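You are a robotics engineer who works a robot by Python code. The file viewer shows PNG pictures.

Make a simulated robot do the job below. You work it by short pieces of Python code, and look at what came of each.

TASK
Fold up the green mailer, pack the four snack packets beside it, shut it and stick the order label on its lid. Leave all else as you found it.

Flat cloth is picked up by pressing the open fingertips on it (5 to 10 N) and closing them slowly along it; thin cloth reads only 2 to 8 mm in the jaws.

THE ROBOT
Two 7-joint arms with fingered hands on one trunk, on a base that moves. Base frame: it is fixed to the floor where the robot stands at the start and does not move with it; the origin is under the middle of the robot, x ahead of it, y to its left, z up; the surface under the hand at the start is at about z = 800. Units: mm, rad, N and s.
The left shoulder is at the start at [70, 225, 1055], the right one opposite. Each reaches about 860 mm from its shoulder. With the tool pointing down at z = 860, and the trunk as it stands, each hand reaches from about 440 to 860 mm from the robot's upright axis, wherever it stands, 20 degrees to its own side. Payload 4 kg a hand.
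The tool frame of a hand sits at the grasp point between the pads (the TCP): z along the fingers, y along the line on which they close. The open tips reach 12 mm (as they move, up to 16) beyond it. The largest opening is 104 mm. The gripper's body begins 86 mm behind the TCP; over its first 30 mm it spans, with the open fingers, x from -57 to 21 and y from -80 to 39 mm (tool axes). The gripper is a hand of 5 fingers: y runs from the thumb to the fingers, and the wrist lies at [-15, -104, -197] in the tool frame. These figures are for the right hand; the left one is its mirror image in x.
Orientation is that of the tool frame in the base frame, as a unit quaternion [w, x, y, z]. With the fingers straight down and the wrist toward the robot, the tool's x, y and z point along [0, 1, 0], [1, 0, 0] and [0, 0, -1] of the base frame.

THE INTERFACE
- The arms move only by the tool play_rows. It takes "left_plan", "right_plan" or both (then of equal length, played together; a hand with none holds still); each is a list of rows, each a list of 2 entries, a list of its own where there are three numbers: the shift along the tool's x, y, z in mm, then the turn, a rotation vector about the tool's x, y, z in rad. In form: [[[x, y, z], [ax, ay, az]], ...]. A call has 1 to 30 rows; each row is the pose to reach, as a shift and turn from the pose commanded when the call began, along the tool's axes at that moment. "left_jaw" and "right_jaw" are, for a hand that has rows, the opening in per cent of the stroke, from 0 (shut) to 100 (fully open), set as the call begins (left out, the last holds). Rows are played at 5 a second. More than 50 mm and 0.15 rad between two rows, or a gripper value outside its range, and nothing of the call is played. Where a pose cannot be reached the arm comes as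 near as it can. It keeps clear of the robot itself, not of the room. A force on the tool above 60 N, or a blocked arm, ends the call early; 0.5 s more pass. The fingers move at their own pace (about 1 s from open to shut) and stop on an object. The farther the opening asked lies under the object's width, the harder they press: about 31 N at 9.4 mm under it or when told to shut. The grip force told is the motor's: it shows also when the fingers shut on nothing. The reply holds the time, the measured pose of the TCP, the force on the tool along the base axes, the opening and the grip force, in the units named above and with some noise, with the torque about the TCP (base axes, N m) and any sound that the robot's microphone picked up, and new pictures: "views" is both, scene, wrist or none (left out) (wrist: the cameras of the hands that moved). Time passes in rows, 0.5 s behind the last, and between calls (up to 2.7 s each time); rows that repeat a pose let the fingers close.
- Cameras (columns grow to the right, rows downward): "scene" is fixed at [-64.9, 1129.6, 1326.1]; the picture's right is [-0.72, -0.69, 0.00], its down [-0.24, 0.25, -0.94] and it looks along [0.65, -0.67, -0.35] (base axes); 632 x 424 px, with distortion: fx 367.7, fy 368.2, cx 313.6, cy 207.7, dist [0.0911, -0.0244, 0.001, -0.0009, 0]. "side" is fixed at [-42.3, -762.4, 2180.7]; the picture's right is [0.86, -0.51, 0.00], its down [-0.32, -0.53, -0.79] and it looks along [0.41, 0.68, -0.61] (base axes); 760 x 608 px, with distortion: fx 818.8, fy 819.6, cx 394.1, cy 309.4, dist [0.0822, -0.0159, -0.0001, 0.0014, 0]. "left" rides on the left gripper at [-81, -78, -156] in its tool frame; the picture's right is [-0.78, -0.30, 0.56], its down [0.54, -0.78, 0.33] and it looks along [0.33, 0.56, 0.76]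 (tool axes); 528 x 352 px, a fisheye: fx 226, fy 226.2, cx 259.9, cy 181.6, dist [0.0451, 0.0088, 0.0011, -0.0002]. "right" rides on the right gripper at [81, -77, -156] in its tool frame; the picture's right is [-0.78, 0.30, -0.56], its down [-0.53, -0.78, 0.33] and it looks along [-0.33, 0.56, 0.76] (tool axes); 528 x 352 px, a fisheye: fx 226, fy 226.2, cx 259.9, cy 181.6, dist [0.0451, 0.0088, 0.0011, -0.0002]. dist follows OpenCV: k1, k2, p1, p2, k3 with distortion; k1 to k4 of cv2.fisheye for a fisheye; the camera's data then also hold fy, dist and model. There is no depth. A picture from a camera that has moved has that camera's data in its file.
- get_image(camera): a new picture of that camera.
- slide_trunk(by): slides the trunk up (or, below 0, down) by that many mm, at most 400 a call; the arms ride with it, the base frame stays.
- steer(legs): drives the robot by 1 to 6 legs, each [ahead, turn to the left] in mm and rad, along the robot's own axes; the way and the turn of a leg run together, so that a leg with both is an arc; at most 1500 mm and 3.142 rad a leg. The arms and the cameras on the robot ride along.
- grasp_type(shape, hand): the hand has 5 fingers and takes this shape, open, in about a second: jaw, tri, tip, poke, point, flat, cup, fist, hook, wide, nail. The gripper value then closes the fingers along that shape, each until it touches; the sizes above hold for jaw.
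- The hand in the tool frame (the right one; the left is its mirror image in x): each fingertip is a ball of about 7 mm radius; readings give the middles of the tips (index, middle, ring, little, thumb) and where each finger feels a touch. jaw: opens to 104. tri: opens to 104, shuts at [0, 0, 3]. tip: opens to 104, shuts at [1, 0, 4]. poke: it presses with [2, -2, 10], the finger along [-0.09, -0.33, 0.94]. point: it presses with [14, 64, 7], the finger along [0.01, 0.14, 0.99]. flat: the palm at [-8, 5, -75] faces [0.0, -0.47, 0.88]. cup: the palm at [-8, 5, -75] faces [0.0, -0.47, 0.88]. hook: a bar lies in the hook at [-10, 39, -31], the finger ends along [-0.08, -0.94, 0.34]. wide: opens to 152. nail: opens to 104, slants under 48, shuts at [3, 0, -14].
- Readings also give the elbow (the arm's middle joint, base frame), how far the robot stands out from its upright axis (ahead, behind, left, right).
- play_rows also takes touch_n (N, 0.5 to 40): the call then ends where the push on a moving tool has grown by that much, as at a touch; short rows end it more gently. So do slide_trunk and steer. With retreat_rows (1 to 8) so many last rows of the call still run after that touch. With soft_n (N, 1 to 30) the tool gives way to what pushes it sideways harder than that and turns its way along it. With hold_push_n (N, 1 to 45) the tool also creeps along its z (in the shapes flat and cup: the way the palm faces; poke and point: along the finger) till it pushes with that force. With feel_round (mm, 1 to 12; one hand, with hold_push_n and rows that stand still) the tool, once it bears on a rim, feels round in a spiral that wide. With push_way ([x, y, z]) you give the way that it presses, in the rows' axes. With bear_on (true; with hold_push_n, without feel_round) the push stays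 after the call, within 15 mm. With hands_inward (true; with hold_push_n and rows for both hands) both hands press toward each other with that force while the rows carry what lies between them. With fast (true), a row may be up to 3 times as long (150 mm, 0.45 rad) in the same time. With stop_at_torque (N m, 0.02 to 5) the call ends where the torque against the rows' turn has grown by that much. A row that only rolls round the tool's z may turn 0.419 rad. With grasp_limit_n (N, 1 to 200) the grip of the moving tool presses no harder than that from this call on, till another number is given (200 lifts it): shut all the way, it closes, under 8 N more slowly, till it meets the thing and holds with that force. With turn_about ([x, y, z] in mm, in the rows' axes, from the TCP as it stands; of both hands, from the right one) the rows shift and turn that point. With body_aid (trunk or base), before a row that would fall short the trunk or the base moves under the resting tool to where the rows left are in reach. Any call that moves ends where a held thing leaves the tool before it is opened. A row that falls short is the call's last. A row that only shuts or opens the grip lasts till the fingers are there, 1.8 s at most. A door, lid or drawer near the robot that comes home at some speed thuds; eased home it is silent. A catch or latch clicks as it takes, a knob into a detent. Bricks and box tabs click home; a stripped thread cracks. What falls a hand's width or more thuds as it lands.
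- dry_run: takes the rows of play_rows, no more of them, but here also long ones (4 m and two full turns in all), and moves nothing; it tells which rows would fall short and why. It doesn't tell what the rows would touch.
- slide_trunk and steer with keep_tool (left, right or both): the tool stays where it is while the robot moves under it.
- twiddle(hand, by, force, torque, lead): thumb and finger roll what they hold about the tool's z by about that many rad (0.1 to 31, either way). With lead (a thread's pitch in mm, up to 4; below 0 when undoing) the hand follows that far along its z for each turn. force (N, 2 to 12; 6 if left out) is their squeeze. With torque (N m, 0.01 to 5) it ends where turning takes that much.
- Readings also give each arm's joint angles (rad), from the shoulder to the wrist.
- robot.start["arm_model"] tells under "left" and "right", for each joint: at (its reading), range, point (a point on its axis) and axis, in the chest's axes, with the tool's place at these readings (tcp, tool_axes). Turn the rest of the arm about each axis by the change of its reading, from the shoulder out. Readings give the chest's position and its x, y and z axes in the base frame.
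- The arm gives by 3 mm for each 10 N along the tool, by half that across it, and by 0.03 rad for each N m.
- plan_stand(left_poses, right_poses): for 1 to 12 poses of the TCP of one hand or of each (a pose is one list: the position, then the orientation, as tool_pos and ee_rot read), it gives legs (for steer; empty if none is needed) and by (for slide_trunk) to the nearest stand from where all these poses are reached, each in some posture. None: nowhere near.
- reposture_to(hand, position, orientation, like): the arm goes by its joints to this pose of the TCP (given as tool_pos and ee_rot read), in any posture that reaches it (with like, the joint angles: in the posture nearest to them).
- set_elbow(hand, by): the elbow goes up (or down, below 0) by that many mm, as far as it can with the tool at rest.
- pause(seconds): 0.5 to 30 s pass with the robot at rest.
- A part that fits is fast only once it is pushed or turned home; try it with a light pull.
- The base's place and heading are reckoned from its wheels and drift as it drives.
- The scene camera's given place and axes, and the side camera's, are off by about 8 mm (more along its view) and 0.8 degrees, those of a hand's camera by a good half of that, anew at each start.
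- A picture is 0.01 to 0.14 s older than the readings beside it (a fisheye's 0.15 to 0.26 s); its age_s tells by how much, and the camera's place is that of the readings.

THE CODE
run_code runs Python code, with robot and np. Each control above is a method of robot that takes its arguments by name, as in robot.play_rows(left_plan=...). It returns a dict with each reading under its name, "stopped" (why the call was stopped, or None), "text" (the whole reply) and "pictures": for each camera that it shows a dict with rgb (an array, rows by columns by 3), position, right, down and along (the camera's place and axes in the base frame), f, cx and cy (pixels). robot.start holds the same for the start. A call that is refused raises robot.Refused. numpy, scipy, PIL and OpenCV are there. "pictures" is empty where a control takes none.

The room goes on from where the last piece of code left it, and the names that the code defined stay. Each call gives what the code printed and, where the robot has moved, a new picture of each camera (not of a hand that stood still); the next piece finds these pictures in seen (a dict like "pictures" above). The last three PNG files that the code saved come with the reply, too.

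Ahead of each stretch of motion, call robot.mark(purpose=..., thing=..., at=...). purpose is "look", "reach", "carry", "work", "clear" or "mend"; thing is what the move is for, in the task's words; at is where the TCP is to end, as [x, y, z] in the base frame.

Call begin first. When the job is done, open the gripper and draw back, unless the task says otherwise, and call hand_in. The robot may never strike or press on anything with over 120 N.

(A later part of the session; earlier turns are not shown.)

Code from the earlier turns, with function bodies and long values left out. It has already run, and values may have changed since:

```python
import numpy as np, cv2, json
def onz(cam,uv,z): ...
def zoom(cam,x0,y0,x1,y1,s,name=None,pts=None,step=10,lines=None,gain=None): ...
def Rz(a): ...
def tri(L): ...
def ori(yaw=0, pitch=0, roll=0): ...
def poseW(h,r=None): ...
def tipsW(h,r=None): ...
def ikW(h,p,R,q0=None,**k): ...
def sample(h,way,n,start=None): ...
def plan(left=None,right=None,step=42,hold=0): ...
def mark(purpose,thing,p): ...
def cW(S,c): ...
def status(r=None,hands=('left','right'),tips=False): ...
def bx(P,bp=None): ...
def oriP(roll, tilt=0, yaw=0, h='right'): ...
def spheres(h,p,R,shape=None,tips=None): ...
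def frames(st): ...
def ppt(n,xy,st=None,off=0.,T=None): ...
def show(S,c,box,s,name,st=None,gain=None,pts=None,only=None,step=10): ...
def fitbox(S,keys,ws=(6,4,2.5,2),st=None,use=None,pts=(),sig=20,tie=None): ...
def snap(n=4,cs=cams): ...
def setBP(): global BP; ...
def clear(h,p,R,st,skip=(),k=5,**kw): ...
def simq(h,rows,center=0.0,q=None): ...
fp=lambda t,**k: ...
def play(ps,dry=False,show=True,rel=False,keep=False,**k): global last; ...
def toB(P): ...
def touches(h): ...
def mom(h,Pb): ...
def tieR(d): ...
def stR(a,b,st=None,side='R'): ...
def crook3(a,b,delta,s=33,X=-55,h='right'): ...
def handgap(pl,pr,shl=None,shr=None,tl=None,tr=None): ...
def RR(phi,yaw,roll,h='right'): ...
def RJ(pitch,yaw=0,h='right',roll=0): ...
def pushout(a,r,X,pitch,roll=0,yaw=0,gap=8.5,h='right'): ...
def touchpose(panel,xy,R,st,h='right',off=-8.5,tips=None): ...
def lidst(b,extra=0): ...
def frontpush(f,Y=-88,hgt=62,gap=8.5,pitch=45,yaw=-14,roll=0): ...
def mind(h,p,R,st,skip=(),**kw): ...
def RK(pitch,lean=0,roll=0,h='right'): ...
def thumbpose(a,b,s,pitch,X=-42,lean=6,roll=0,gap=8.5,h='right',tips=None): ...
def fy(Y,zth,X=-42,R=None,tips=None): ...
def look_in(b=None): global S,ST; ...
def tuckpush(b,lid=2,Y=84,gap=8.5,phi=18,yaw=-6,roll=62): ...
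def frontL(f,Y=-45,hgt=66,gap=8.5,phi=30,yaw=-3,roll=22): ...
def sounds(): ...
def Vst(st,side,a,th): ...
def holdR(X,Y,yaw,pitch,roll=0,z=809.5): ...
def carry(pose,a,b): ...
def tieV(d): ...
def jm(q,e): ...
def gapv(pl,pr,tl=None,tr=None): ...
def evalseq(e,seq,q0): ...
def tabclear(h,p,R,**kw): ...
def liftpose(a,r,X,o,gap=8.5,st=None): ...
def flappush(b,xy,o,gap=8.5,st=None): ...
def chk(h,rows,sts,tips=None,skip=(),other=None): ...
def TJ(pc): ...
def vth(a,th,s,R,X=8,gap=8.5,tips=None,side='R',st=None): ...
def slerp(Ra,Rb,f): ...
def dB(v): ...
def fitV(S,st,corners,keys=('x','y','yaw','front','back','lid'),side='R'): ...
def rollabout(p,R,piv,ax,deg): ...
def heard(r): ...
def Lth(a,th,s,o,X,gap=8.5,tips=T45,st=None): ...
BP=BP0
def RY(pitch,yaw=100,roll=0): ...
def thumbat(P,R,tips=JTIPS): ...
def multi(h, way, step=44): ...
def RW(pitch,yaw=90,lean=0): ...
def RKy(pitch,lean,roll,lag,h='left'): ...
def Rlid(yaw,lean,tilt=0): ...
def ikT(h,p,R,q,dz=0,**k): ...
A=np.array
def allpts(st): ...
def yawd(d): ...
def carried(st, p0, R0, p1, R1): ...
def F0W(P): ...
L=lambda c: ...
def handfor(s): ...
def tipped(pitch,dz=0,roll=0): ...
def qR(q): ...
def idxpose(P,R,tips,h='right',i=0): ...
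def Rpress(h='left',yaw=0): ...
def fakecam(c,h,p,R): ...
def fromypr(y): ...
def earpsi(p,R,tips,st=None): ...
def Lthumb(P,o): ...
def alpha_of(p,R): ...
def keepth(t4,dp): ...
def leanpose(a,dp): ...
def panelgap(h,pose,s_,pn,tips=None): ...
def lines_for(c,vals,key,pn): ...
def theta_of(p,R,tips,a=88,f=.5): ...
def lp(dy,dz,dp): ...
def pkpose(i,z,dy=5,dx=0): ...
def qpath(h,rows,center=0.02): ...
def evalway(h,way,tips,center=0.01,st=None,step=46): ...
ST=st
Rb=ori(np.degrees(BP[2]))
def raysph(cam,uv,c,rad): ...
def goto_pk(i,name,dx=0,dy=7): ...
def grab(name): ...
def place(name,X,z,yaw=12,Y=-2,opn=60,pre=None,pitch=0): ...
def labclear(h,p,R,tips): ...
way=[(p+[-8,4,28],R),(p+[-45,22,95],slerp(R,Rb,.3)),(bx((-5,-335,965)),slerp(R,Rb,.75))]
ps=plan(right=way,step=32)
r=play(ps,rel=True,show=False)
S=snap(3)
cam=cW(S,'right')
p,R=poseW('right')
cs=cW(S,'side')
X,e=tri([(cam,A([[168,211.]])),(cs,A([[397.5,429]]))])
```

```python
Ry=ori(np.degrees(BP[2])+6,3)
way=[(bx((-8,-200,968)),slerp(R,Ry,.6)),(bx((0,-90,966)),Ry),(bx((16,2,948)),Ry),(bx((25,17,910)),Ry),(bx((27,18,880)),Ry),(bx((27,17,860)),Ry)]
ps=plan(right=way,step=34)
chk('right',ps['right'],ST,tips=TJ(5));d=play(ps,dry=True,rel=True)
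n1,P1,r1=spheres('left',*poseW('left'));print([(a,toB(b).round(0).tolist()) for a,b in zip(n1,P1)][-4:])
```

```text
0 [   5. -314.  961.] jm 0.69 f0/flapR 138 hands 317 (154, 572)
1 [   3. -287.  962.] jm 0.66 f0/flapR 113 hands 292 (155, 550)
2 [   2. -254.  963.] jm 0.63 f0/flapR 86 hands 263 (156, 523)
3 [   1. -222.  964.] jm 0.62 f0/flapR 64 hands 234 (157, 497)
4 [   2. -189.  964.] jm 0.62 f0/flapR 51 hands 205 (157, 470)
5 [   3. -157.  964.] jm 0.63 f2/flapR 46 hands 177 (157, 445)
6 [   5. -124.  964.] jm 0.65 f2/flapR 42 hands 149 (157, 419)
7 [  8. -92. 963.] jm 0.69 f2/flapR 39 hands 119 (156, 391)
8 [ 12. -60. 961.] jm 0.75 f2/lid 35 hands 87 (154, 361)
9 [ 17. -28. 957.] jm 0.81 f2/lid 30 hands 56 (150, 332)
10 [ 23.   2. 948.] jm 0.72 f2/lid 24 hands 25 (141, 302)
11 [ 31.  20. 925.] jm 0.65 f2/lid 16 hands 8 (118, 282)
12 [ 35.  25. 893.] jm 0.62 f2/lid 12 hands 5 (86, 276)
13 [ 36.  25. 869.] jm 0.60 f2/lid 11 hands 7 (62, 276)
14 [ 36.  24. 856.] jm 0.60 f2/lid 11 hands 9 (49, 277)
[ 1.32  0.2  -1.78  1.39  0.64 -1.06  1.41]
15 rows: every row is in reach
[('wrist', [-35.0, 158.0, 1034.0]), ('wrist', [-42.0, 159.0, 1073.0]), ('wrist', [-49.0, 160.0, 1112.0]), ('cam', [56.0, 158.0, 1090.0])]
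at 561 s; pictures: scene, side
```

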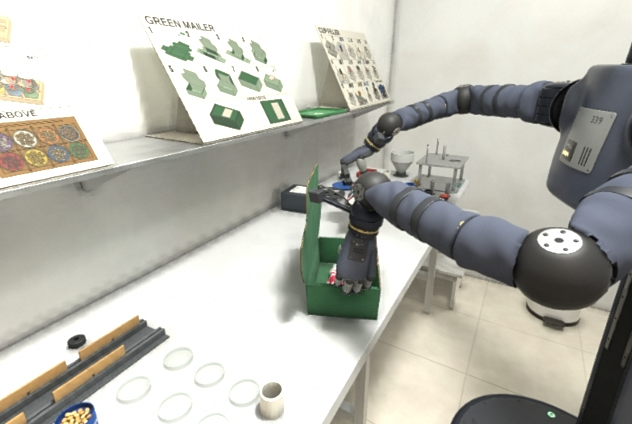

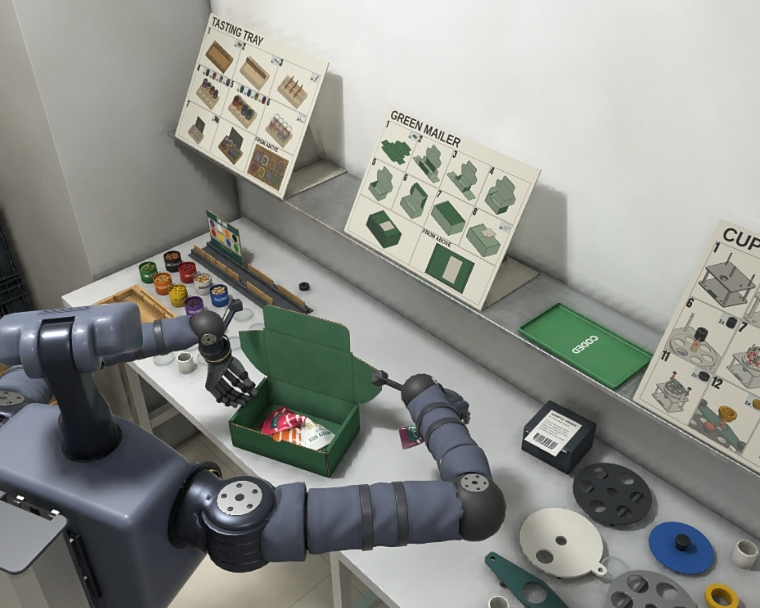

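```python
Ry=ori(np.degrees(BP[2])+6,3,4)
way=[(bx((-8,-200,972)),slerp(R,Ry,.6)),(bx((0,-90,972)),Ry),(bx((16,2,955)),Ry),(bx((25,17,915)),Ry),(bx((27,18,882)),Ry),(bx((27,17,861)),Ry)]
ps=plan(right=way,step=34);print(min(round(gapv(poseW('left'),x,tr=TJ(5))) for x in ps['right']))
r=play(ps,rel=True,show=False);status(tips=True);print(heard(r))
S=snap(3);zoom(S['right'],60,90,400,352,3,'/tmp/a.png',gain=.8,step=20);zoom(S['left'],200,140,440,352,4,'/tmp/b.png',gain=.8,step=20);
```

```text
14
t 564.5 stopped: None {'left_still pressing with': 7, 'left_touch': [None, [16.3, 15.0, 9.0], None, None, None]}
  left jaw p [-106.6   70.9  899.7] ypr [104.2 -39.4 -13.1] F [-0.1  0.8  8.3] w 4.9 g 0.1 q [ 1.09  0.63 -1.21  1.6   1.08 -1.49  2.48]
    tips [[-101.3, 78.6, 891.7], [-103.6, 60.6, 904.6]]
  right jaw p [-50.5 -12.4 860. ] ypr [28.9  2.9  3.7] F [ 0.4  0.5 -0.5] w 4.3 g 9.4 q [ 1.34  0.25 -1.78  1.44  0.66 -1.    1.44]
    tips [[-54.7, -9.8, 858.1], [-68.7, -21.1, 857.0]]
[]
at 567 s; pictures: scene, right, side, a.png, b.png
```

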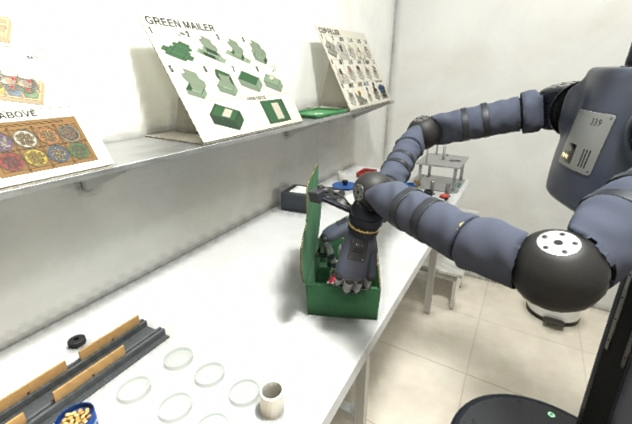

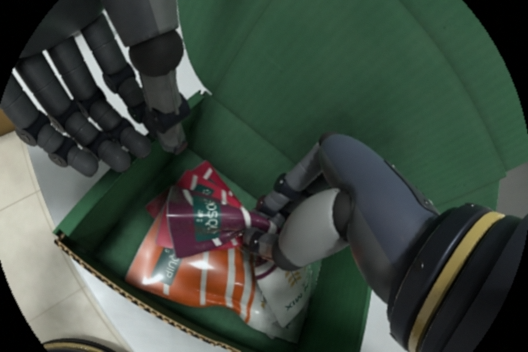

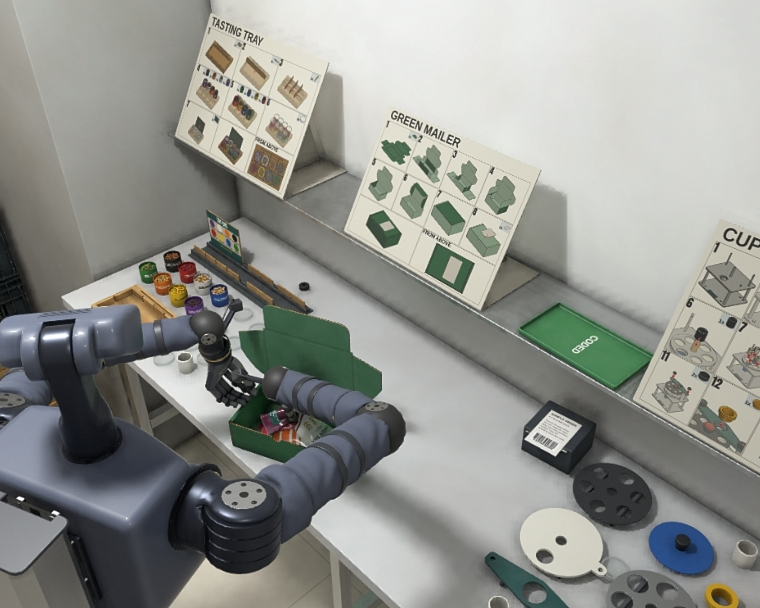

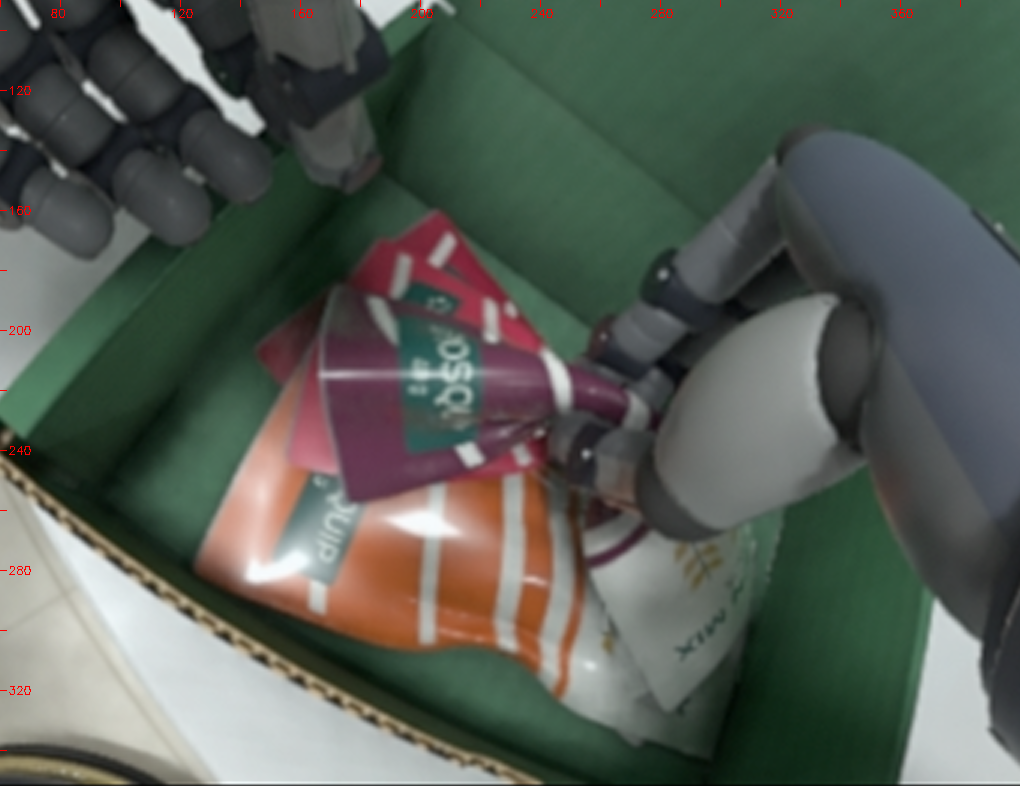

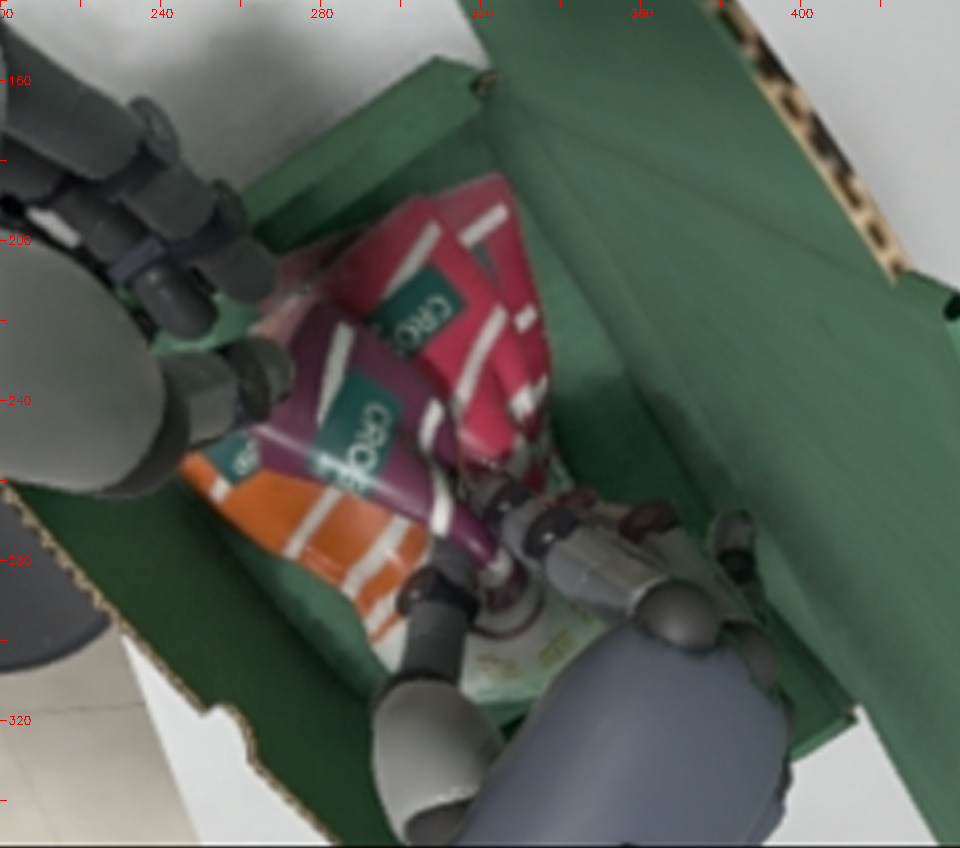

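```python
p,R=poseW('right')
r=play({'right':[(p+dB([0,1,-5]),R),(p+dB([0,2,-9]),R)]},rel=True,show=False)
p,R=poseW('right')
mark('clear','raisin packet',bx((-8,-28,925)))
rows=[(p+dB([-3,0,0]),R),(p+dB([-7,0,1]),R),(p+dB([-8,-1,7]),R)]+sample('right',[(bx((12,8,895)),R),(bx((-8,-28,930)),R)],4,start=(p+dB([-8,-1,7]),R))
r=play({'right':rows},rel=True,right_jaw=50,show=False);status(tips=True);print(heard(r))
S=snap(4);zoom(S['right'],60,90,360,352,3.2,'/tmp/a.png',gain=.8,step=20);zoom(S['side'],220,380,380,490,6,'/tmp/c.png');zoom(S['left'],200,140,440,352,4,'/tmp/b.png',gain=.8,step=20);
```

```text
t 569.7 stopped: None {'left_still pressing with': 7, 'left_touch': [None, [16.5, 14.7, 8.0], None, None, None]}
  left jaw p [-106.7   70.8  899.8] ypr [104.2 -39.4 -13.1] F [ 0.2 -0.1  6.7] w 5.1 g 0.1 q [ 1.08  0.62 -1.21  1.6   1.08 -1.48  2.48]
    tips [[-101.3, 78.5, 891.8], [-103.7, 60.5, 904.7]]
  right jaw p [-67.1 -59.9 927.8] ypr [28.9  3.1  3.8] F [ 0.3 -0.5  0.5] w 50.7 g 0.0 q [ 1.45  0.42 -1.75  1.74  0.72 -1.13  1.46]
    tips [[-40.7, -39.3, 926.4], [-96.9, -75.6, 922.8]]
[]
at 571 s; pictures: scene, right, side, a.png, c.png, b.png
```

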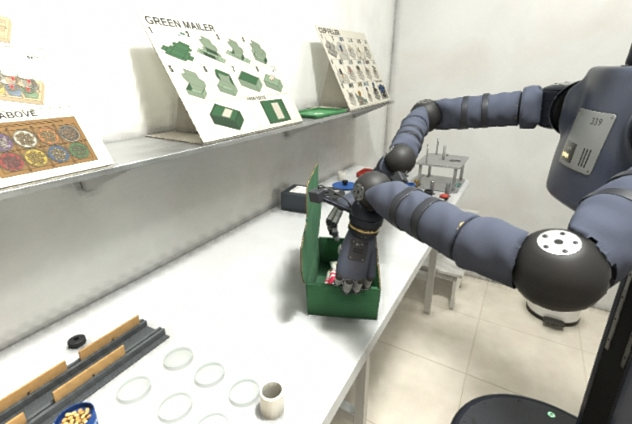

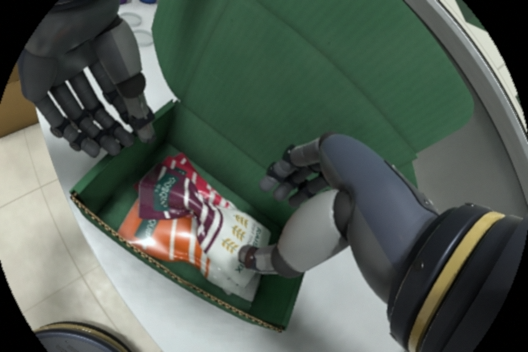

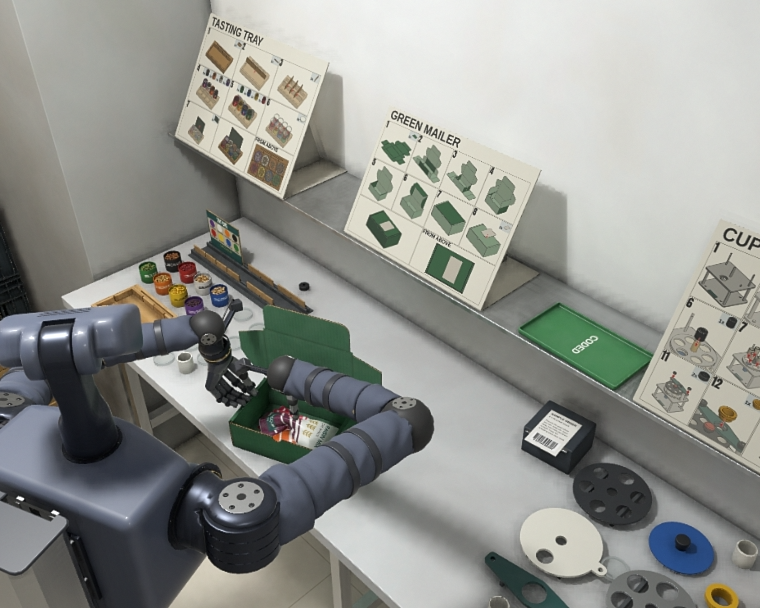

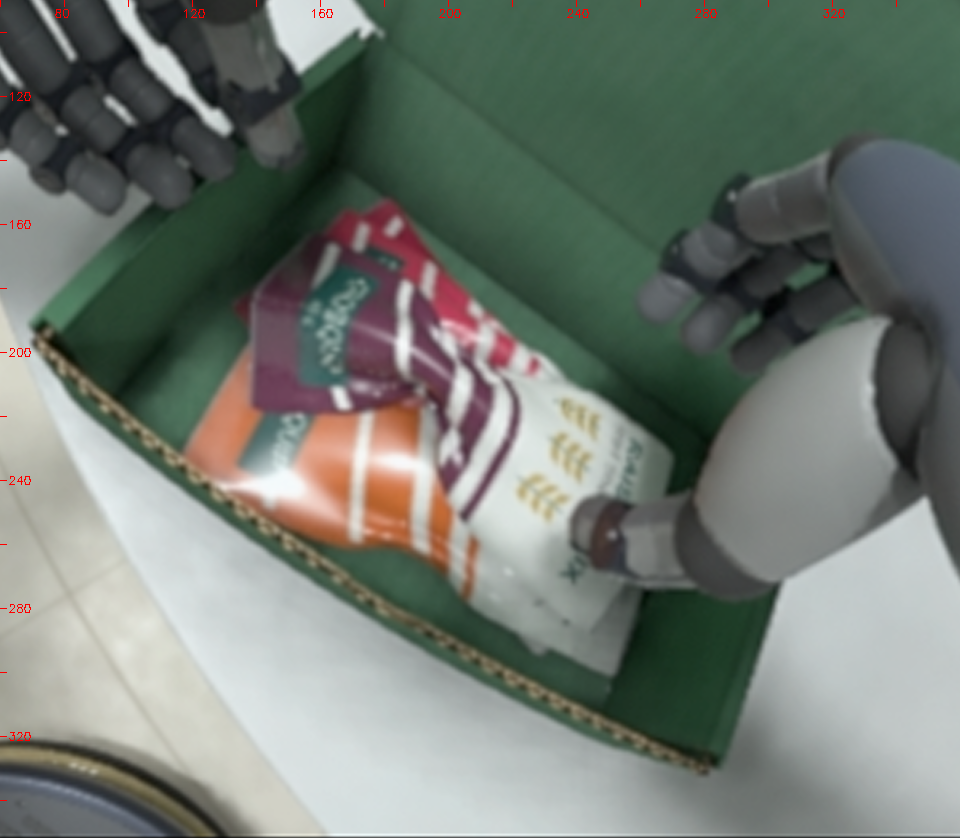

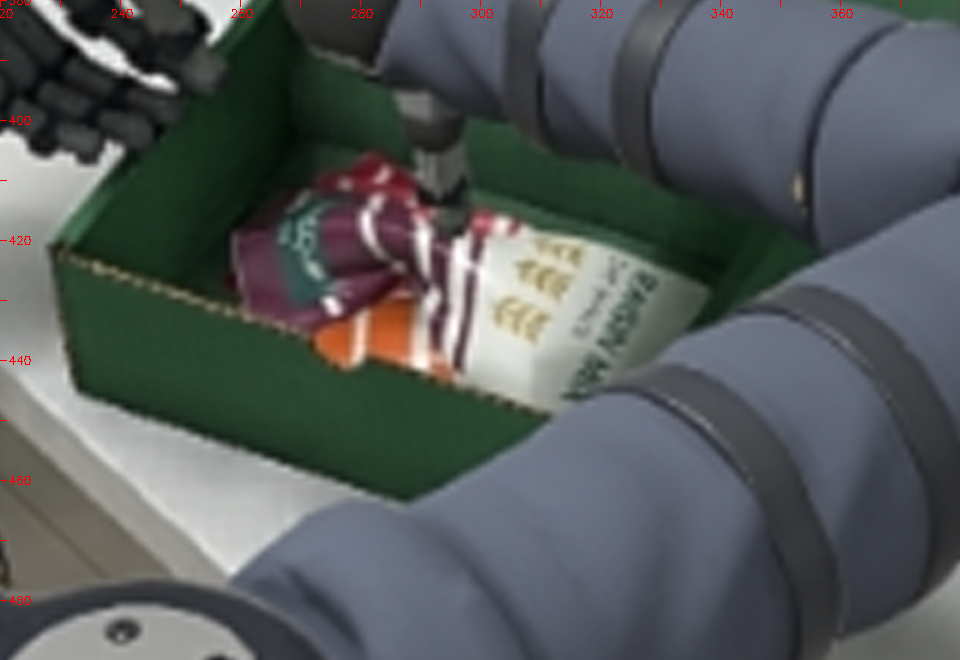

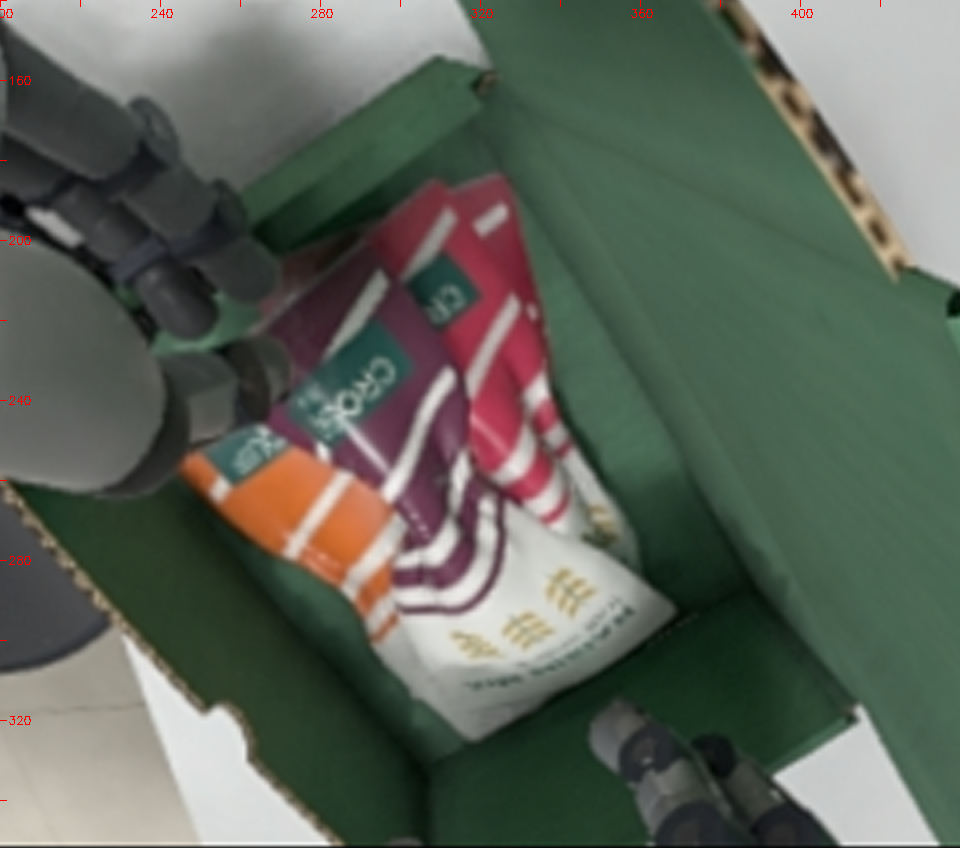

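```python
cam=cW(S,'right');cs=cW(S,'side');cl=cW(S,'left')
for L in [[(cam,(270.5,231)),(cs,(338.5,426.5)),(cl,(369.5,292.5))],[(cam,(244,287)),(cl,(318,325))],[(cam,(238,233)),(cs,(310.5,426)),(cl,(332,298))],[(cam,(186,192)),(cs,(281,417)),(cl,(303,252))],[(cam,(139,181)),(cs,(258.5,419))],[(cam,(181,152)),(cs,(282,405.5)),(cl,(325,183.5))]]:
    X,e=tri([(c,A([u],float)) for c,u in L]);print(toB(X).round(0),e)
for z in (804,812,820): print(z,toB(onz(cam,A([[252,302],[118,230]],float),z)).round(0).tolist())
st=fitbox(S,['x','y','yaw','back','lid','tuck','flapL','flapR'])
```

```text
[ 46. -86. 826.] [array([[ 0.6, -0.4]]), array([[-0.3,  0.5]]), array([[ 0.2, -0.1]])]
[-42. -82. 832.] [array([[ 2.9, -0.5]]), array([[-2.2, -1.2]])]
[  3. -38. 850.] [array([[1.1, 0.3]]), array([[-0.3,  0.1]]), array([[-0.4, -0.6]])]
[  8.  39. 847.] [array([[0.2, 1.4]]), array([[ 0.3, -0.6]]), array([[-0.8, -0.8]])]
[ -9.  92. 832.] [array([[ 0.8, -0. ]]), array([[-0.5,  0.2]])]
[ 75.  80. 806.] [array([[0.7, 1.2]]), array([[-0.7, -0.2]]), array([[ 0.4, -0.5]])]
804 [[-51.0, -111.0, 804.0], [-64.0, 80.0, 804.0]]
812 [[-52.0, -107.0, 812.0], [-65.0, 79.0, 812.0]]
820 [[-54.0, -103.0, 820.0], [-67.0, 78.0, 820.0]]
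{'x': -67.6, 'y': -32.7, 'yaw': 22.8, 'back': 87.0, 'lid': 2.8, 'tuck': 3.6, 'flapL': -0.0, 'flapR': 1.9} med res 0.25
  edges {'base': 73, 'front': 72, 'back': 15, 'lid': 16, 'tuck': 53, 'flapL': 63, 'earFL': 19, 'outL': 82, 'topL': 17, 'flapR': 30, 'earBR': 6, 'outR': 21, 'earBL': 15, 'topR': 16, 'inR': 5, 'earFR': 1}
at 571 s; pictures: none, as the robot has not moved
```

```python
ST={**st,'tuck':0,'flapL':0,'flapR':0};setBP()
def Rside(roll,yaw=6,tilt=0): return Rz(BP[2])@rollR(roll,yaw,tilt)
def rollR(roll,yaw,tilt): return oriP(roll,tilt,-yaw)
print(np.round(oriP(0),2),np.round(oriP(90),2))
def rollpose(beta,psi,pc,yaw=6,a=18,Y=-88,gT=8.5,gI=8.3,tilt=0):
    s={**ST,'lid':90-ST['back']+beta,'tuck':psi};T=frames(s);tips=TJ(pc)
    I=ppt('lid',(307-a,Y),off=gI,T=T);Rt,tt=T['tuck']
    def f(ro):
        R=Rside(ro,yaw,tilt);q=(I+R@(tips[4]-tips[0])-tt)@Rt;return q
    from scipy.optimize import brentq
    c=beta+psi*.8-10
    ro=brentq(lambda ro:f(ro)[2]+gT,c-50,c+50);R=Rside(ro,yaw,tilt);q=f(ro)
    return (I-R@tips[0],R),s,ro,q[0]-307,q[1]
for a in [(0,0,52,4,18,-88,18,14),(12,0,52,4),(12,30,52,6),(12,58,52,10),(12,58,40,10),(12,90,40,16),(12,90,33,16),(12,112,33,20)]:
    pose,s,ro,rr,Yt=rollpose(*a);tips=TJ(a[2])
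    q,e,m,pts=ikW('right',*pose,q0=[1.2,.7,-1.2,1.4,1.7,-1.3,1.5])
    print(a,'roll %.0f r %.0f Y %.0f'%(ro,rr,Yt),clear('right',*pose,s,tips=tips,k=6),'|',q.round(2),round(e),'| L',mind('left',*poseW('left'),s,skip=('tip0','tip1','tip2','f1','f2','f0','thtip','tip3'))[::-1],labclear('right',*pose,tips)[3])
```

```text
[[ 1.  0.  0.]
 [ 0.  0.  1.]
 [ 0. -1.  0.]] [[ 0.  1.  0.]
 [ 0.  0.  1.]
 [ 1. -0.  0.]]
(0, 0, 52, 4, 18, -88, 18, 14) roll -33 r 44 Y -92 tip0/lid 6 f0/flapR 9 f0/lid 10 thtip/tuck 10 tip0/flapR 10 th/tuck 12 | [ 1.38  0.16 -0.94  0.21  1.95 -1.83  2.03] 0 | L ('f3/topL', np.float64(19.431277502869943)) 8
(12, 0, 52, 4) roll -8 r 50 Y -90 thtip/tuck 0 tip0/lid 0 th/tuck 2 f0/flapR 3 f0/lid 3 tip0/flapR 3 | [ 1.15  0.57 -1.02  1.16  1.99 -1.34  2.09] 0 | L ('f3/topL', np.float64(19.431277502869943)) 37
(12, 30, 52, 6) roll 15 r 54 Y -87 f0/lid 0 tip0/lid 0 thtip/tuck 0 f0/flapR 1 tip0/flapR 1 th/tuck 2 | [ 1.01  0.71 -0.97  1.49  1.79 -1.01  1.98] 0 | L ('f3/topL', np.float64(19.431277502869943)) 80
(12, 58, 52, 10) roll 40 r 61 Y -81 f0/lid -1 tip0/lid -1 f0/flapR -0 tip0/flapR -0 thtip/tuck 1 th/tuck 3 | [ 0.87  0.81 -0.99  1.73  1.45 -0.61  1.95] 0 | L ('wrist/tuck', np.float64(19.374029388230195)) 149
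(12, 58, 40, 10) roll 33 r 48 Y -83 f0/lid -1 tip0/lid -1 f0/flapR 0 tip0/flapR 0 thtip/tuck 1 th/tuck 3 | [ 0.91  0.79 -1.    1.67  1.55 -0.7   1.97] 0 | L ('wrist/tuck', np.float64(19.374029388230195)) 129
(12, 90, 40, 16) roll 67 r 58 Y -75 f0/lid -3 tip0/lid -3 f0/flapR -2 tip0/flapR -2 thtip/tuck 1 th/tuck 5 | [ 0.49  0.67 -0.69  1.81  0.86 -0.43  1.87] 0 | L ('f3/topL', np.float64(19.431277502869943)) 217
(12, 90, 33, 16) roll 61 r 50 Y -77 f0/lid -3 tip0/lid -3 f0/flapR -2 tip0/flapR -2 thtip/tuck 1 th/tuck 6 | [ 0.54  0.68 -0.71  1.81  0.92 -0.49  1.92] 0 | L ('f3/topL', np.float64(19.431277502869943)) 206
(12, 112, 33, 20) roll 88 r 57 Y -73 f0/lid -3 tip0/lid -3 f0/flapR -3 tip0/flapR -3 thtip/tuck 1 f1/lid 4 | [ 0.36  0.56 -0.62  1.75  0.54 -0.17  1.73] 0 | L ('f3/topL', np.float64(19.431277502869943)) 215
at 571 s; pictures: none, as the robot has not moved
```

```python
for yaw,tilt in [(15,15),(22,20),(20,30),(28,30)]:
  print('--- yaw',yaw,'tilt',tilt);q=[1.2,.7,-1.2,1.4,1.7,-1.3,1.9]
  for a in [(3,0,54,yaw,18,-96,15,12),(12,0,54,yaw,18,-96,8.5,8.3),(12,55,54,yaw*.8,18,-96,8.5,8.3),(12,90,40,yaw*.7,18,-96,8.5,8.3),(12,112,33,yaw*.7,18,-96,8.5,8.3)]:
    pose,s,ro,rr,Yt=rollpose(*a,tilt=tilt);tips=TJ(a[2])
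    q,e,m,pts=ikW('right',*pose,q0=q,center=.01)
    print(a[:3],'roll %.0f r %.0f Y %.0f'%(ro,rr,Yt),clear('right',*pose,s,tips=tips,k=6),'|',q.round(2),round(e),labclear('right',*pose,tips)[3])
```

```text
--- yaw 15 tilt 15
(3, 0, 54) roll -22 r 48 Y -85 th/tuck 4 thtip/tuck 4 tip0/lid 4 tip0/flapR 8 f0/flapR 10 f0/lid 11 | [ 1.35  0.5  -1.2   1.05  1.94 -1.42  2.51] 0 21
(12, 0, 54) roll -4 r 50 Y -79 th/tuck -3 thtip/tuck -3 tip0/lid 0 tip0/flapR 4 f0/flapR 5 f0/lid 5 | [ 1.31  0.66 -1.24  1.4   1.78 -1.2   2.49] 0 65
(12, 55, 54) roll 38 r 59 Y -74 f0/flapR -1 tip0/flapR -1 tip0/lid -0 f0/lid 0 thtip/tuck 1 th/tuck 6 | [ 1.14  0.82 -1.22  1.78  1.27 -0.81  2.25] 0 155
(12, 90, 40) roll 67 r 58 Y -84 f0/flapR -6 tip0/flapR -6 f0/lid -3 tip0/lid -3 thtip/tuck 1 f1/flapR 7 | [ 0.94  0.87 -1.15  1.82  0.96 -0.47  1.98] 0 194
(12, 112, 33) roll 90 r 59 Y -91 f0/flapR -8 tip0/flapR -8 f0/lid -5 tip0/lid -5 f1/flapR -2 f2/flapR -2 | [ 0.83  0.86 -1.14  1.74  0.78 -0.13  1.72] 0 191
--- yaw 22 tilt 20
(3, 0, 54) roll -19 r 47 Y -81 th/tuck 1 thtip/tuck 2 tip0/lid 4 tip0/flapR 9 f0/flapR 12 f0/lid 12 | [ 1.38  0.54 -1.25  1.19  1.85 -1.34  2.71] 0 40
(12, 0, 54) roll -1 r 48 Y -72 th/tuck -6 thtip/tuck -5 tip0/lid 0 tip0/flapR 5 f0/flapR 6 f0/lid 7 | [ 1.36  0.66 -1.31  1.51  1.64 -1.17  2.71] 0 88
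(12, 55, 54) roll 39 r 55 Y -66 f0/flapR 0 tip0/flapR 0 tip0/lid 0 thtip/tuck 1 f0/lid 2 th/tuck 6 | [ 1.2   0.79 -1.26  1.83  1.1  -0.93  2.47] 0 170
(12, 90, 40) roll 66 r 56 Y -78 f0/flapR -4 tip0/flapR -4 f0/lid -2 tip0/lid -2 thtip/tuck 1 tip0/tuck 8 | [ 0.96  0.84 -1.15  1.88  0.75 -0.66  2.19] 0 197
(12, 112, 33) roll 90 r 59 Y -87 f0/flapR -7 tip0/flapR -7 f0/lid -5 tip0/lid -5 thtip/tuck 1 f1/flapR 1 | [ 0.77  0.84 -1.05  1.82  0.49 -0.34  1.95] 0 194
--- yaw 20 tilt 30
(3, 0, 54) roll -16 r 43 Y -69 th/tuck -2 thtip/tuck 3 tip0/lid 4 tip0/flapR 9 f0/flapR 11 f0/lid 11 | [ 1.47  0.45 -1.34  1.11  1.79 -1.45  2.73] 0 41
(12, 0, 54) roll 1 r 43 Y -61 th/tuck -7 thtip/tuck -3 tip0/lid 0 tip0/flapR 4 f0/flapR 5 f0/lid 5 | [ 1.47  0.57 -1.4   1.43  1.63 -1.3   2.72] 0 88
(12, 55, 54) roll 36 r 51 Y -58 f0/flapR -1 tip0/flapR -1 tip0/lid -0 f0/lid 0 thtip/tuck 1 f0/tuck 9 | [ 1.36  0.72 -1.38  1.76  1.19 -1.09  2.46] 0 165
(12, 90, 40) roll 65 r 55 Y -76 f0/flapR -5 tip0/flapR -5 f0/lid -4 tip0/lid -4 thtip/tuck 1 f0/tuck 6 | [ 1.16  0.82 -1.3   1.88  0.84 -0.81  2.16] 0 189
(12, 112, 33) roll 92 r 59 Y -90 f0/flapR -8 tip0/flapR -8 f0/lid -7 tip0/lid -7 f2/flapR -2 f1/flapR -2 | [ 0.98  0.88 -1.24  1.84  0.59 -0.45  1.87] 0 185
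--- yaw 28 tilt 30
(3, 0, 54) roll -13 r 43 Y -70 th/tuck -6 thtip/tuck 1 tip0/lid 4 tip0/flapR 10 f0/flapR 13 f0/lid 13 | [ 1.46  0.49 -1.33  1.24  1.7  -1.38  2.9 ] 0 61
(12, 0, 54) roll 5 r 42 Y -60 th/tuck -9 thtip/tuck -5 tip0/lid 0 tip0/flapR 5 f0/flapR 7 f0/lid 7 | [ 1.45  0.59 -1.38  1.53  1.48 -1.29  2.9 ] 0 109
(12, 55, 54) roll 38 r 48 Y -54 tip0/lid 0 thtip/tuck 1 f0/flapR 1 tip0/flapR 1 f0/lid 2 th/tuck 9 | [ 1.31  0.69 -1.32  1.81  1.05 -1.16  2.61] 0 178
(12, 90, 40) roll 64 r 53 Y -71 f0/flapR -4 tip0/flapR -4 f0/lid -2 tip0/lid -2 thtip/tuck 1 f0/tuck 6 | [ 1.1   0.79 -1.23  1.91  0.71 -0.94  2.3 ] 0 197
(12, 112, 33) roll 91 r 58 Y -85 f0/flapR -6 tip0/flapR -6 f0/lid -5 tip0/lid -5 thtip/tuck 1 f0/tuck 2 | [ 0.9   0.84 -1.15  1.9   0.41 -0.6   2.02] 0 193
at 571 s; pictures: none, as the robot has not moved
```

```python
T54=TJ(54)
pA,sA,ro,rr,Yt=rollpose(0,0,54,26,18,-99,18,12,tilt=22);print(ro,rr,Yt,clear('right',*pA,ST,tips=T54,k=6),labclear('right',*pA,T54),toB(pA[0]+T54@pA[1].T).round(0))
p0,R0=poseW('right')
pB=(pA[0]+dB([0,-62,6]),pA[1])
way=[(bx((-22,-60,985)),slerp(R0,pA[1],.25)),(bx((-5,-135,1045)),slerp(R0,pA[1],.65)),(pB[0]+dB([-22,-12,6]),slerp(R0,pA[1],.93)),(pB[0]+dB([-1,6,0]),pA[1]),pA]
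rows=plan(right=way,step=42)['right'];qs=simq('right',rows,center=.01)
for x,(q,e,pts) in zip(rows,qs): print(toB(x[0]+T54@x[1].T)[[0,4]].round(0).tolist(),clear('right',*x,ST,tips=T54,k=2),'shelf',labclear('right',*x,T54)[3],q.round(2),round(e),round(gapv(poseW('left'),x,tr=T54)))
d=play({'right':rows},dry=True,rel=True)
```

```text
-23.31602236018869 46.22999409474346 -86.78725334695586 th/tuck 2 thtip/tuck 2 tip0/lid 5 tip0/flapR 10 tip0/tuck 14 f0/flapR 14 (329, 'cam', 326, 36) [[  70.  -99. 1013.]
 [  56.  -90. 1019.]
 [  42.  -84. 1026.]
 [  24.  -89. 1037.]
 [ 100.  -87. 1077.]]
[[24.0, -19.0, 931.0], [-47.0, -31.0, 930.0]] f2/lid 39 tip2/lid 40 shelf 246 [ 1.45  0.43 -1.72  1.75  0.76 -1.16  1.48] 0 61
[[22.0, -28.0, 940.0], [-50.0, -33.0, 942.0]] f0/lid 41 f2/lid 42 shelf 240 [ 1.45  0.45 -1.68  1.75  0.82 -1.2   1.52] 0 63
[[20.0, -37.0, 950.0], [-52.0, -36.0, 956.0]] f0/lid 42 tip0/lid 45 shelf 235 [ 1.45  0.47 -1.64  1.75  0.89 -1.24  1.58] 0 71
[[17.0, -47.0, 959.0], [-53.0, -39.0, 969.0]] f0/lid 43 tip0/lid 47 shelf 230 [ 1.45  0.49 -1.59  1.75  0.96 -1.29  1.63] 0 84
[[15.0, -57.0, 967.0], [-54.0, -43.0, 982.0]] f0/lid 45 f0/tuck 48 shelf 225 [ 1.46  0.51 -1.56  1.75  1.03 -1.32  1.69] 0 100
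[[11.0, -67.0, 974.0], [-55.0, -47.0, 993.0]] f0/lid 47 f0/tuck 49 shelf 219 [ 1.46  0.53 -1.52  1.74  1.09 -1.36  1.76] 0 120
[[8.0, -77.0, 980.0], [-54.0, -52.0, 1005.0]] f0/lid 50 f0/flapR 51 shelf 213 [ 1.46  0.55 -1.49  1.73  1.16 -1.38  1.82] 0 142
[[6.0, -89.0, 987.0], [-52.0, -59.0, 1016.0]] f0/flapR 53 f0/lid 53 shelf 207 [ 1.46  0.58 -1.46  1.72  1.22 -1.41  1.88] 0 166
[[4.0, -101.0, 993.0], [-49.0, -67.0, 1027.0]] f0/flapR 56 f0/lid 58 shelf 201 [ 1.46  0.61 -1.43  1.71  1.29 -1.42  1.94] 0 174
[[3.0, -113.0, 999.0], [-45.0, -76.0, 1037.0]] f0/flapR 60 tip0/flapR 63 shelf 189 [ 1.46  0.63 -1.41  1.69  1.35 -1.44  1.99] 0 183
[[2.0, -125.0, 1004.0], [-39.0, -85.0, 1047.0]] f0/flapR 64 tip0/flapR 65 shelf 168 [ 1.46  0.66 -1.39  1.66  1.42 -1.45  2.05] 0 192
[[3.0, -135.0, 1008.0], [-32.0, -94.0, 1056.0]] f0/flapR 66 tip0/flapR 66 shelf 148 [ 1.46  0.68 -1.37  1.63  1.48 -1.46  2.11] 0 200
[[4.0, -144.0, 1012.0], [-24.0, -103.0, 1064.0]] f0/flapR 67 tip0/flapR 67 shelf 128 [ 1.46  0.69 -1.36  1.6   1.54 -1.47  2.17] 0 208
[[6.0, -151.0, 1015.0], [-15.0, -109.0, 1070.0]] f0/flapR 67 tip0/flapR 67 shelf 111 [ 1.46  0.7  -1.34  1.56  1.59 -1.47  2.23] 0 216
[[10.0, -155.0, 1017.0], [-4.0, -115.0, 1075.0]] tip0/flapR 65 f0/flapR 66 shelf 94 [ 1.46  0.71 -1.33  1.52  1.64 -1.47  2.29] 0 223
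[[16.0, -160.0, 1019.0], [10.0, -122.0, 1079.0]] tip0/flapR 60 f0/flapR 62 shelf 76 [ 1.45  0.71 -1.32  1.46  1.69 -1.47  2.35] 0 232
[[24.0, -165.0, 1021.0], [25.0, -130.0, 1083.0]] tip0/flapR 52 thtip/tuck 54 shelf 59 [ 1.45  0.7  -1.32  1.4   1.74 -1.47  2.4 ] 0 243
[[33.0, -170.0, 1023.0], [41.0, -138.0, 1087.0]] tip0/flapR 45 thtip/tuck 45 shelf 43 [ 1.45  0.69 -1.31  1.33  1.79 -1.47  2.45] 0 255
[[42.0, -174.0, 1024.0], [57.0, -147.0, 1089.0]] tip0/flapR 38 thtip/tuck 41 shelf 30 [ 1.45  0.68 -1.3   1.26  1.83 -1.46  2.51] 0 268
[[50.0, -177.0, 1024.0], [71.0, -154.0, 1090.0]] tip0/flapR 32 f0/flapR 42 shelf 21 [ 1.44  0.67 -1.29  1.21  1.88 -1.45  2.57] 0 277
[[58.0, -172.0, 1023.0], [84.0, -156.0, 1088.0]] tip0/flapR 24 f0/flapR 35 shelf 16 [ 1.43  0.66 -1.29  1.16  1.91 -1.43  2.65] 0 272
[[71.0, -147.0, 1017.0], [101.0, -134.0, 1082.0]] tip0/flapR 6 f0/flapR 17 shelf 16 [ 1.42  0.59 -1.29  1.1   1.92 -1.39  2.72] 0 249
[[71.0, -116.0, 1014.0], [101.0, -103.0, 1078.0]] tip0/flapR 3 tip0/lid 4 shelf 28 [ 1.42  0.54 -1.31  1.12  1.91 -1.35  2.77] 0 219
[[70.0, -99.0, 1013.0], [100.0, -87.0, 1077.0]] th/tuck 2 thtip/tuck 2 shelf 36 [ 1.43  0.52 -1.32  1.13  1.9  -1.33  2.8 ] 0 202
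24 rows: every row is in reach
at 571 s; pictures: scene, side
```

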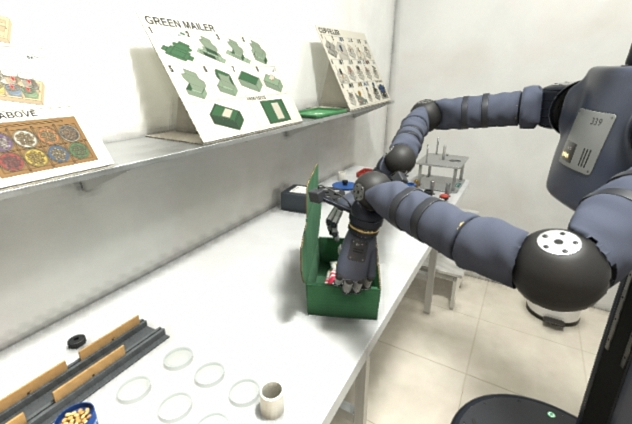

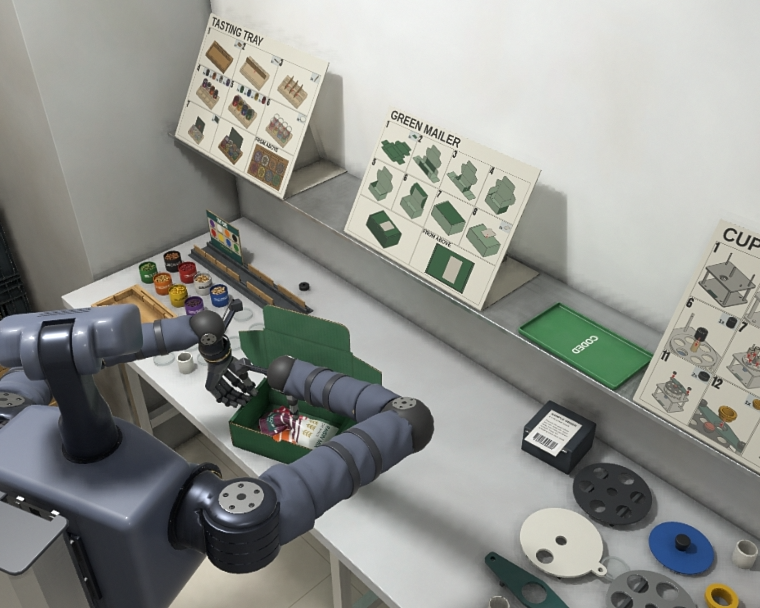

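```python
p,R=poseW('left')
mark('work','left wall of the green mailer (hold the box)',p)
r=play({'left':[(p+[0,0,-1],R)]*5},rel=True,hold_push_n=18,push_way=[float(v) for v in R.T@[0,0,-1]],bear_on=True,show=False)
status(hands=['left'],tips=True);print(touches('left'))
pB=(pA[0]+dB([-1,-36,0]),pA[1])
way=[(bx((-22,-60,985)),slerp(R0,pA[1],.25)),(bx((-5,-120,1035)),slerp(R0,pA[1],.65)),(pB[0]+dB([-24,-8,3]),slerp(R0,pA[1],.93)),pB,pA]
rows=plan(right=way,step=43)['right']
print([labclear('right',*x,T54)[3] for x in rows],['%.0f'%mind('right',*x,ST,tips=T54)[0] for x in rows])
d=play({'right':rows},dry=True,rel=True)
mark('reach','front tuck of the green mailer lid',pA[0])
r=play({'right':rows},rel=True,right_jaw=54,grasp_limit_n=200,show=False);status(tips=True);print(touches('right'),toB(tipsW('right')).round(0),heard(r))
S=snap(4);st=fitbox(S,['x','y','yaw','back','lid','tuck'])
a=show(S,'side',(210,270,430,490),4.2,'/tmp/a.png',st=st,gain=.7,only=['lid','tuck','flapR'])
b=show(S,'right',(100,60,400,352),3,'/tmp/b.png',st=st,gain=.7,only=['lid','tuck','flapR'])
```

```text
t 572.1 stopped: None {'left_mean force': [-1.14, 2.46, 15.6], 'left_still pressing with': 18, 'left_touch': [None, [16.1, 12.0, 7.6], [32.3, 12.4, 3.1], None, None], 'right_mean force': [-0.08, -0.03, 0.12]}
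  left jaw p [-105.7   73.9  896.8] ypr [103.9 -39.4 -13.1] F [-0.1  1.8 18.2] w 4.2 g 0.1 q [ 1.08  0.62 -1.21  1.59  1.07 -1.48  2.47]
    tips [[-100.3, 81.5, 888.8], [-102.7, 63.6, 901.7]]
{1: [-7.3, 117.4, 880.6], 2: [-23.8, 120.7, 880.9]}
[245, 239, 233, 229, 224, 218, 213, 208, 203, 187, 166, 147, 128, 112, 96, 80, 66, 53, 41, 32, 25, 29, 36] ['38', '41', '41', '43', '45', '48', '50', '53', '56', '59', '62', '64', '65', '65', '63', '58', '48', '34', '21', '15', '12', '4', '2']
23 rows: every row is in reach
t 577.9 stopped: None {'left_still pressing with': 18, 'left_touch': [None, [16.3, 14.9, 8.1], [32.3, 15.2, 4.4], None, None]}
  left jaw p [-105.7   71.2  899.3] ypr [103.9 -39.3 -13.2] F [ 0.4  2.3 18.2] w 4.9 g 0.1 q [ 1.08  0.62 -1.21  1.59  1.08 -1.48  2.47]
    tips [[-100.3, 78.9, 891.4], [-102.8, 60.9, 904.2]]
  right jaw p [  45.8  -91.1 1046.7] ypr [-142.3  -58.4  -44.6] F [0.2 0.7 0.7] w 55.6 g 0.2 q [ 1.38  0.51 -1.23  1.12  1.84 -1.38  2.8 ]
    tips [[37.3, -99.0, 1013.6], [60.7, -76.7, 1076.0]]
{} [[  71. -102. 1014.]
 [  58.  -94. 1019.]
 [  44.  -87. 1026.]
 [  26.  -91. 1034.]
 [ 101.  -90. 1076.]] []
{'x': -68.0, 'y': -33.3, 'yaw': 22.4, 'back': 86.6, 'lid': 3.5, 'tuck': 2.7} med res 0.39
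  edges {'base': 58, 'front': 65, 'back': 33, 'lid': 26, 'tuck': 50, 'flapL': 72, 'earFL': 17, 'outL': 76, 'topL': 7, 'flapR': 29, 'earBR': 11, 'outR': 38, 'earBL': 25, 'topR': 14, 'inR': 7, 'earFR': 9}
at 578 s; pictures: scene, right, side, a.png, b.png
```

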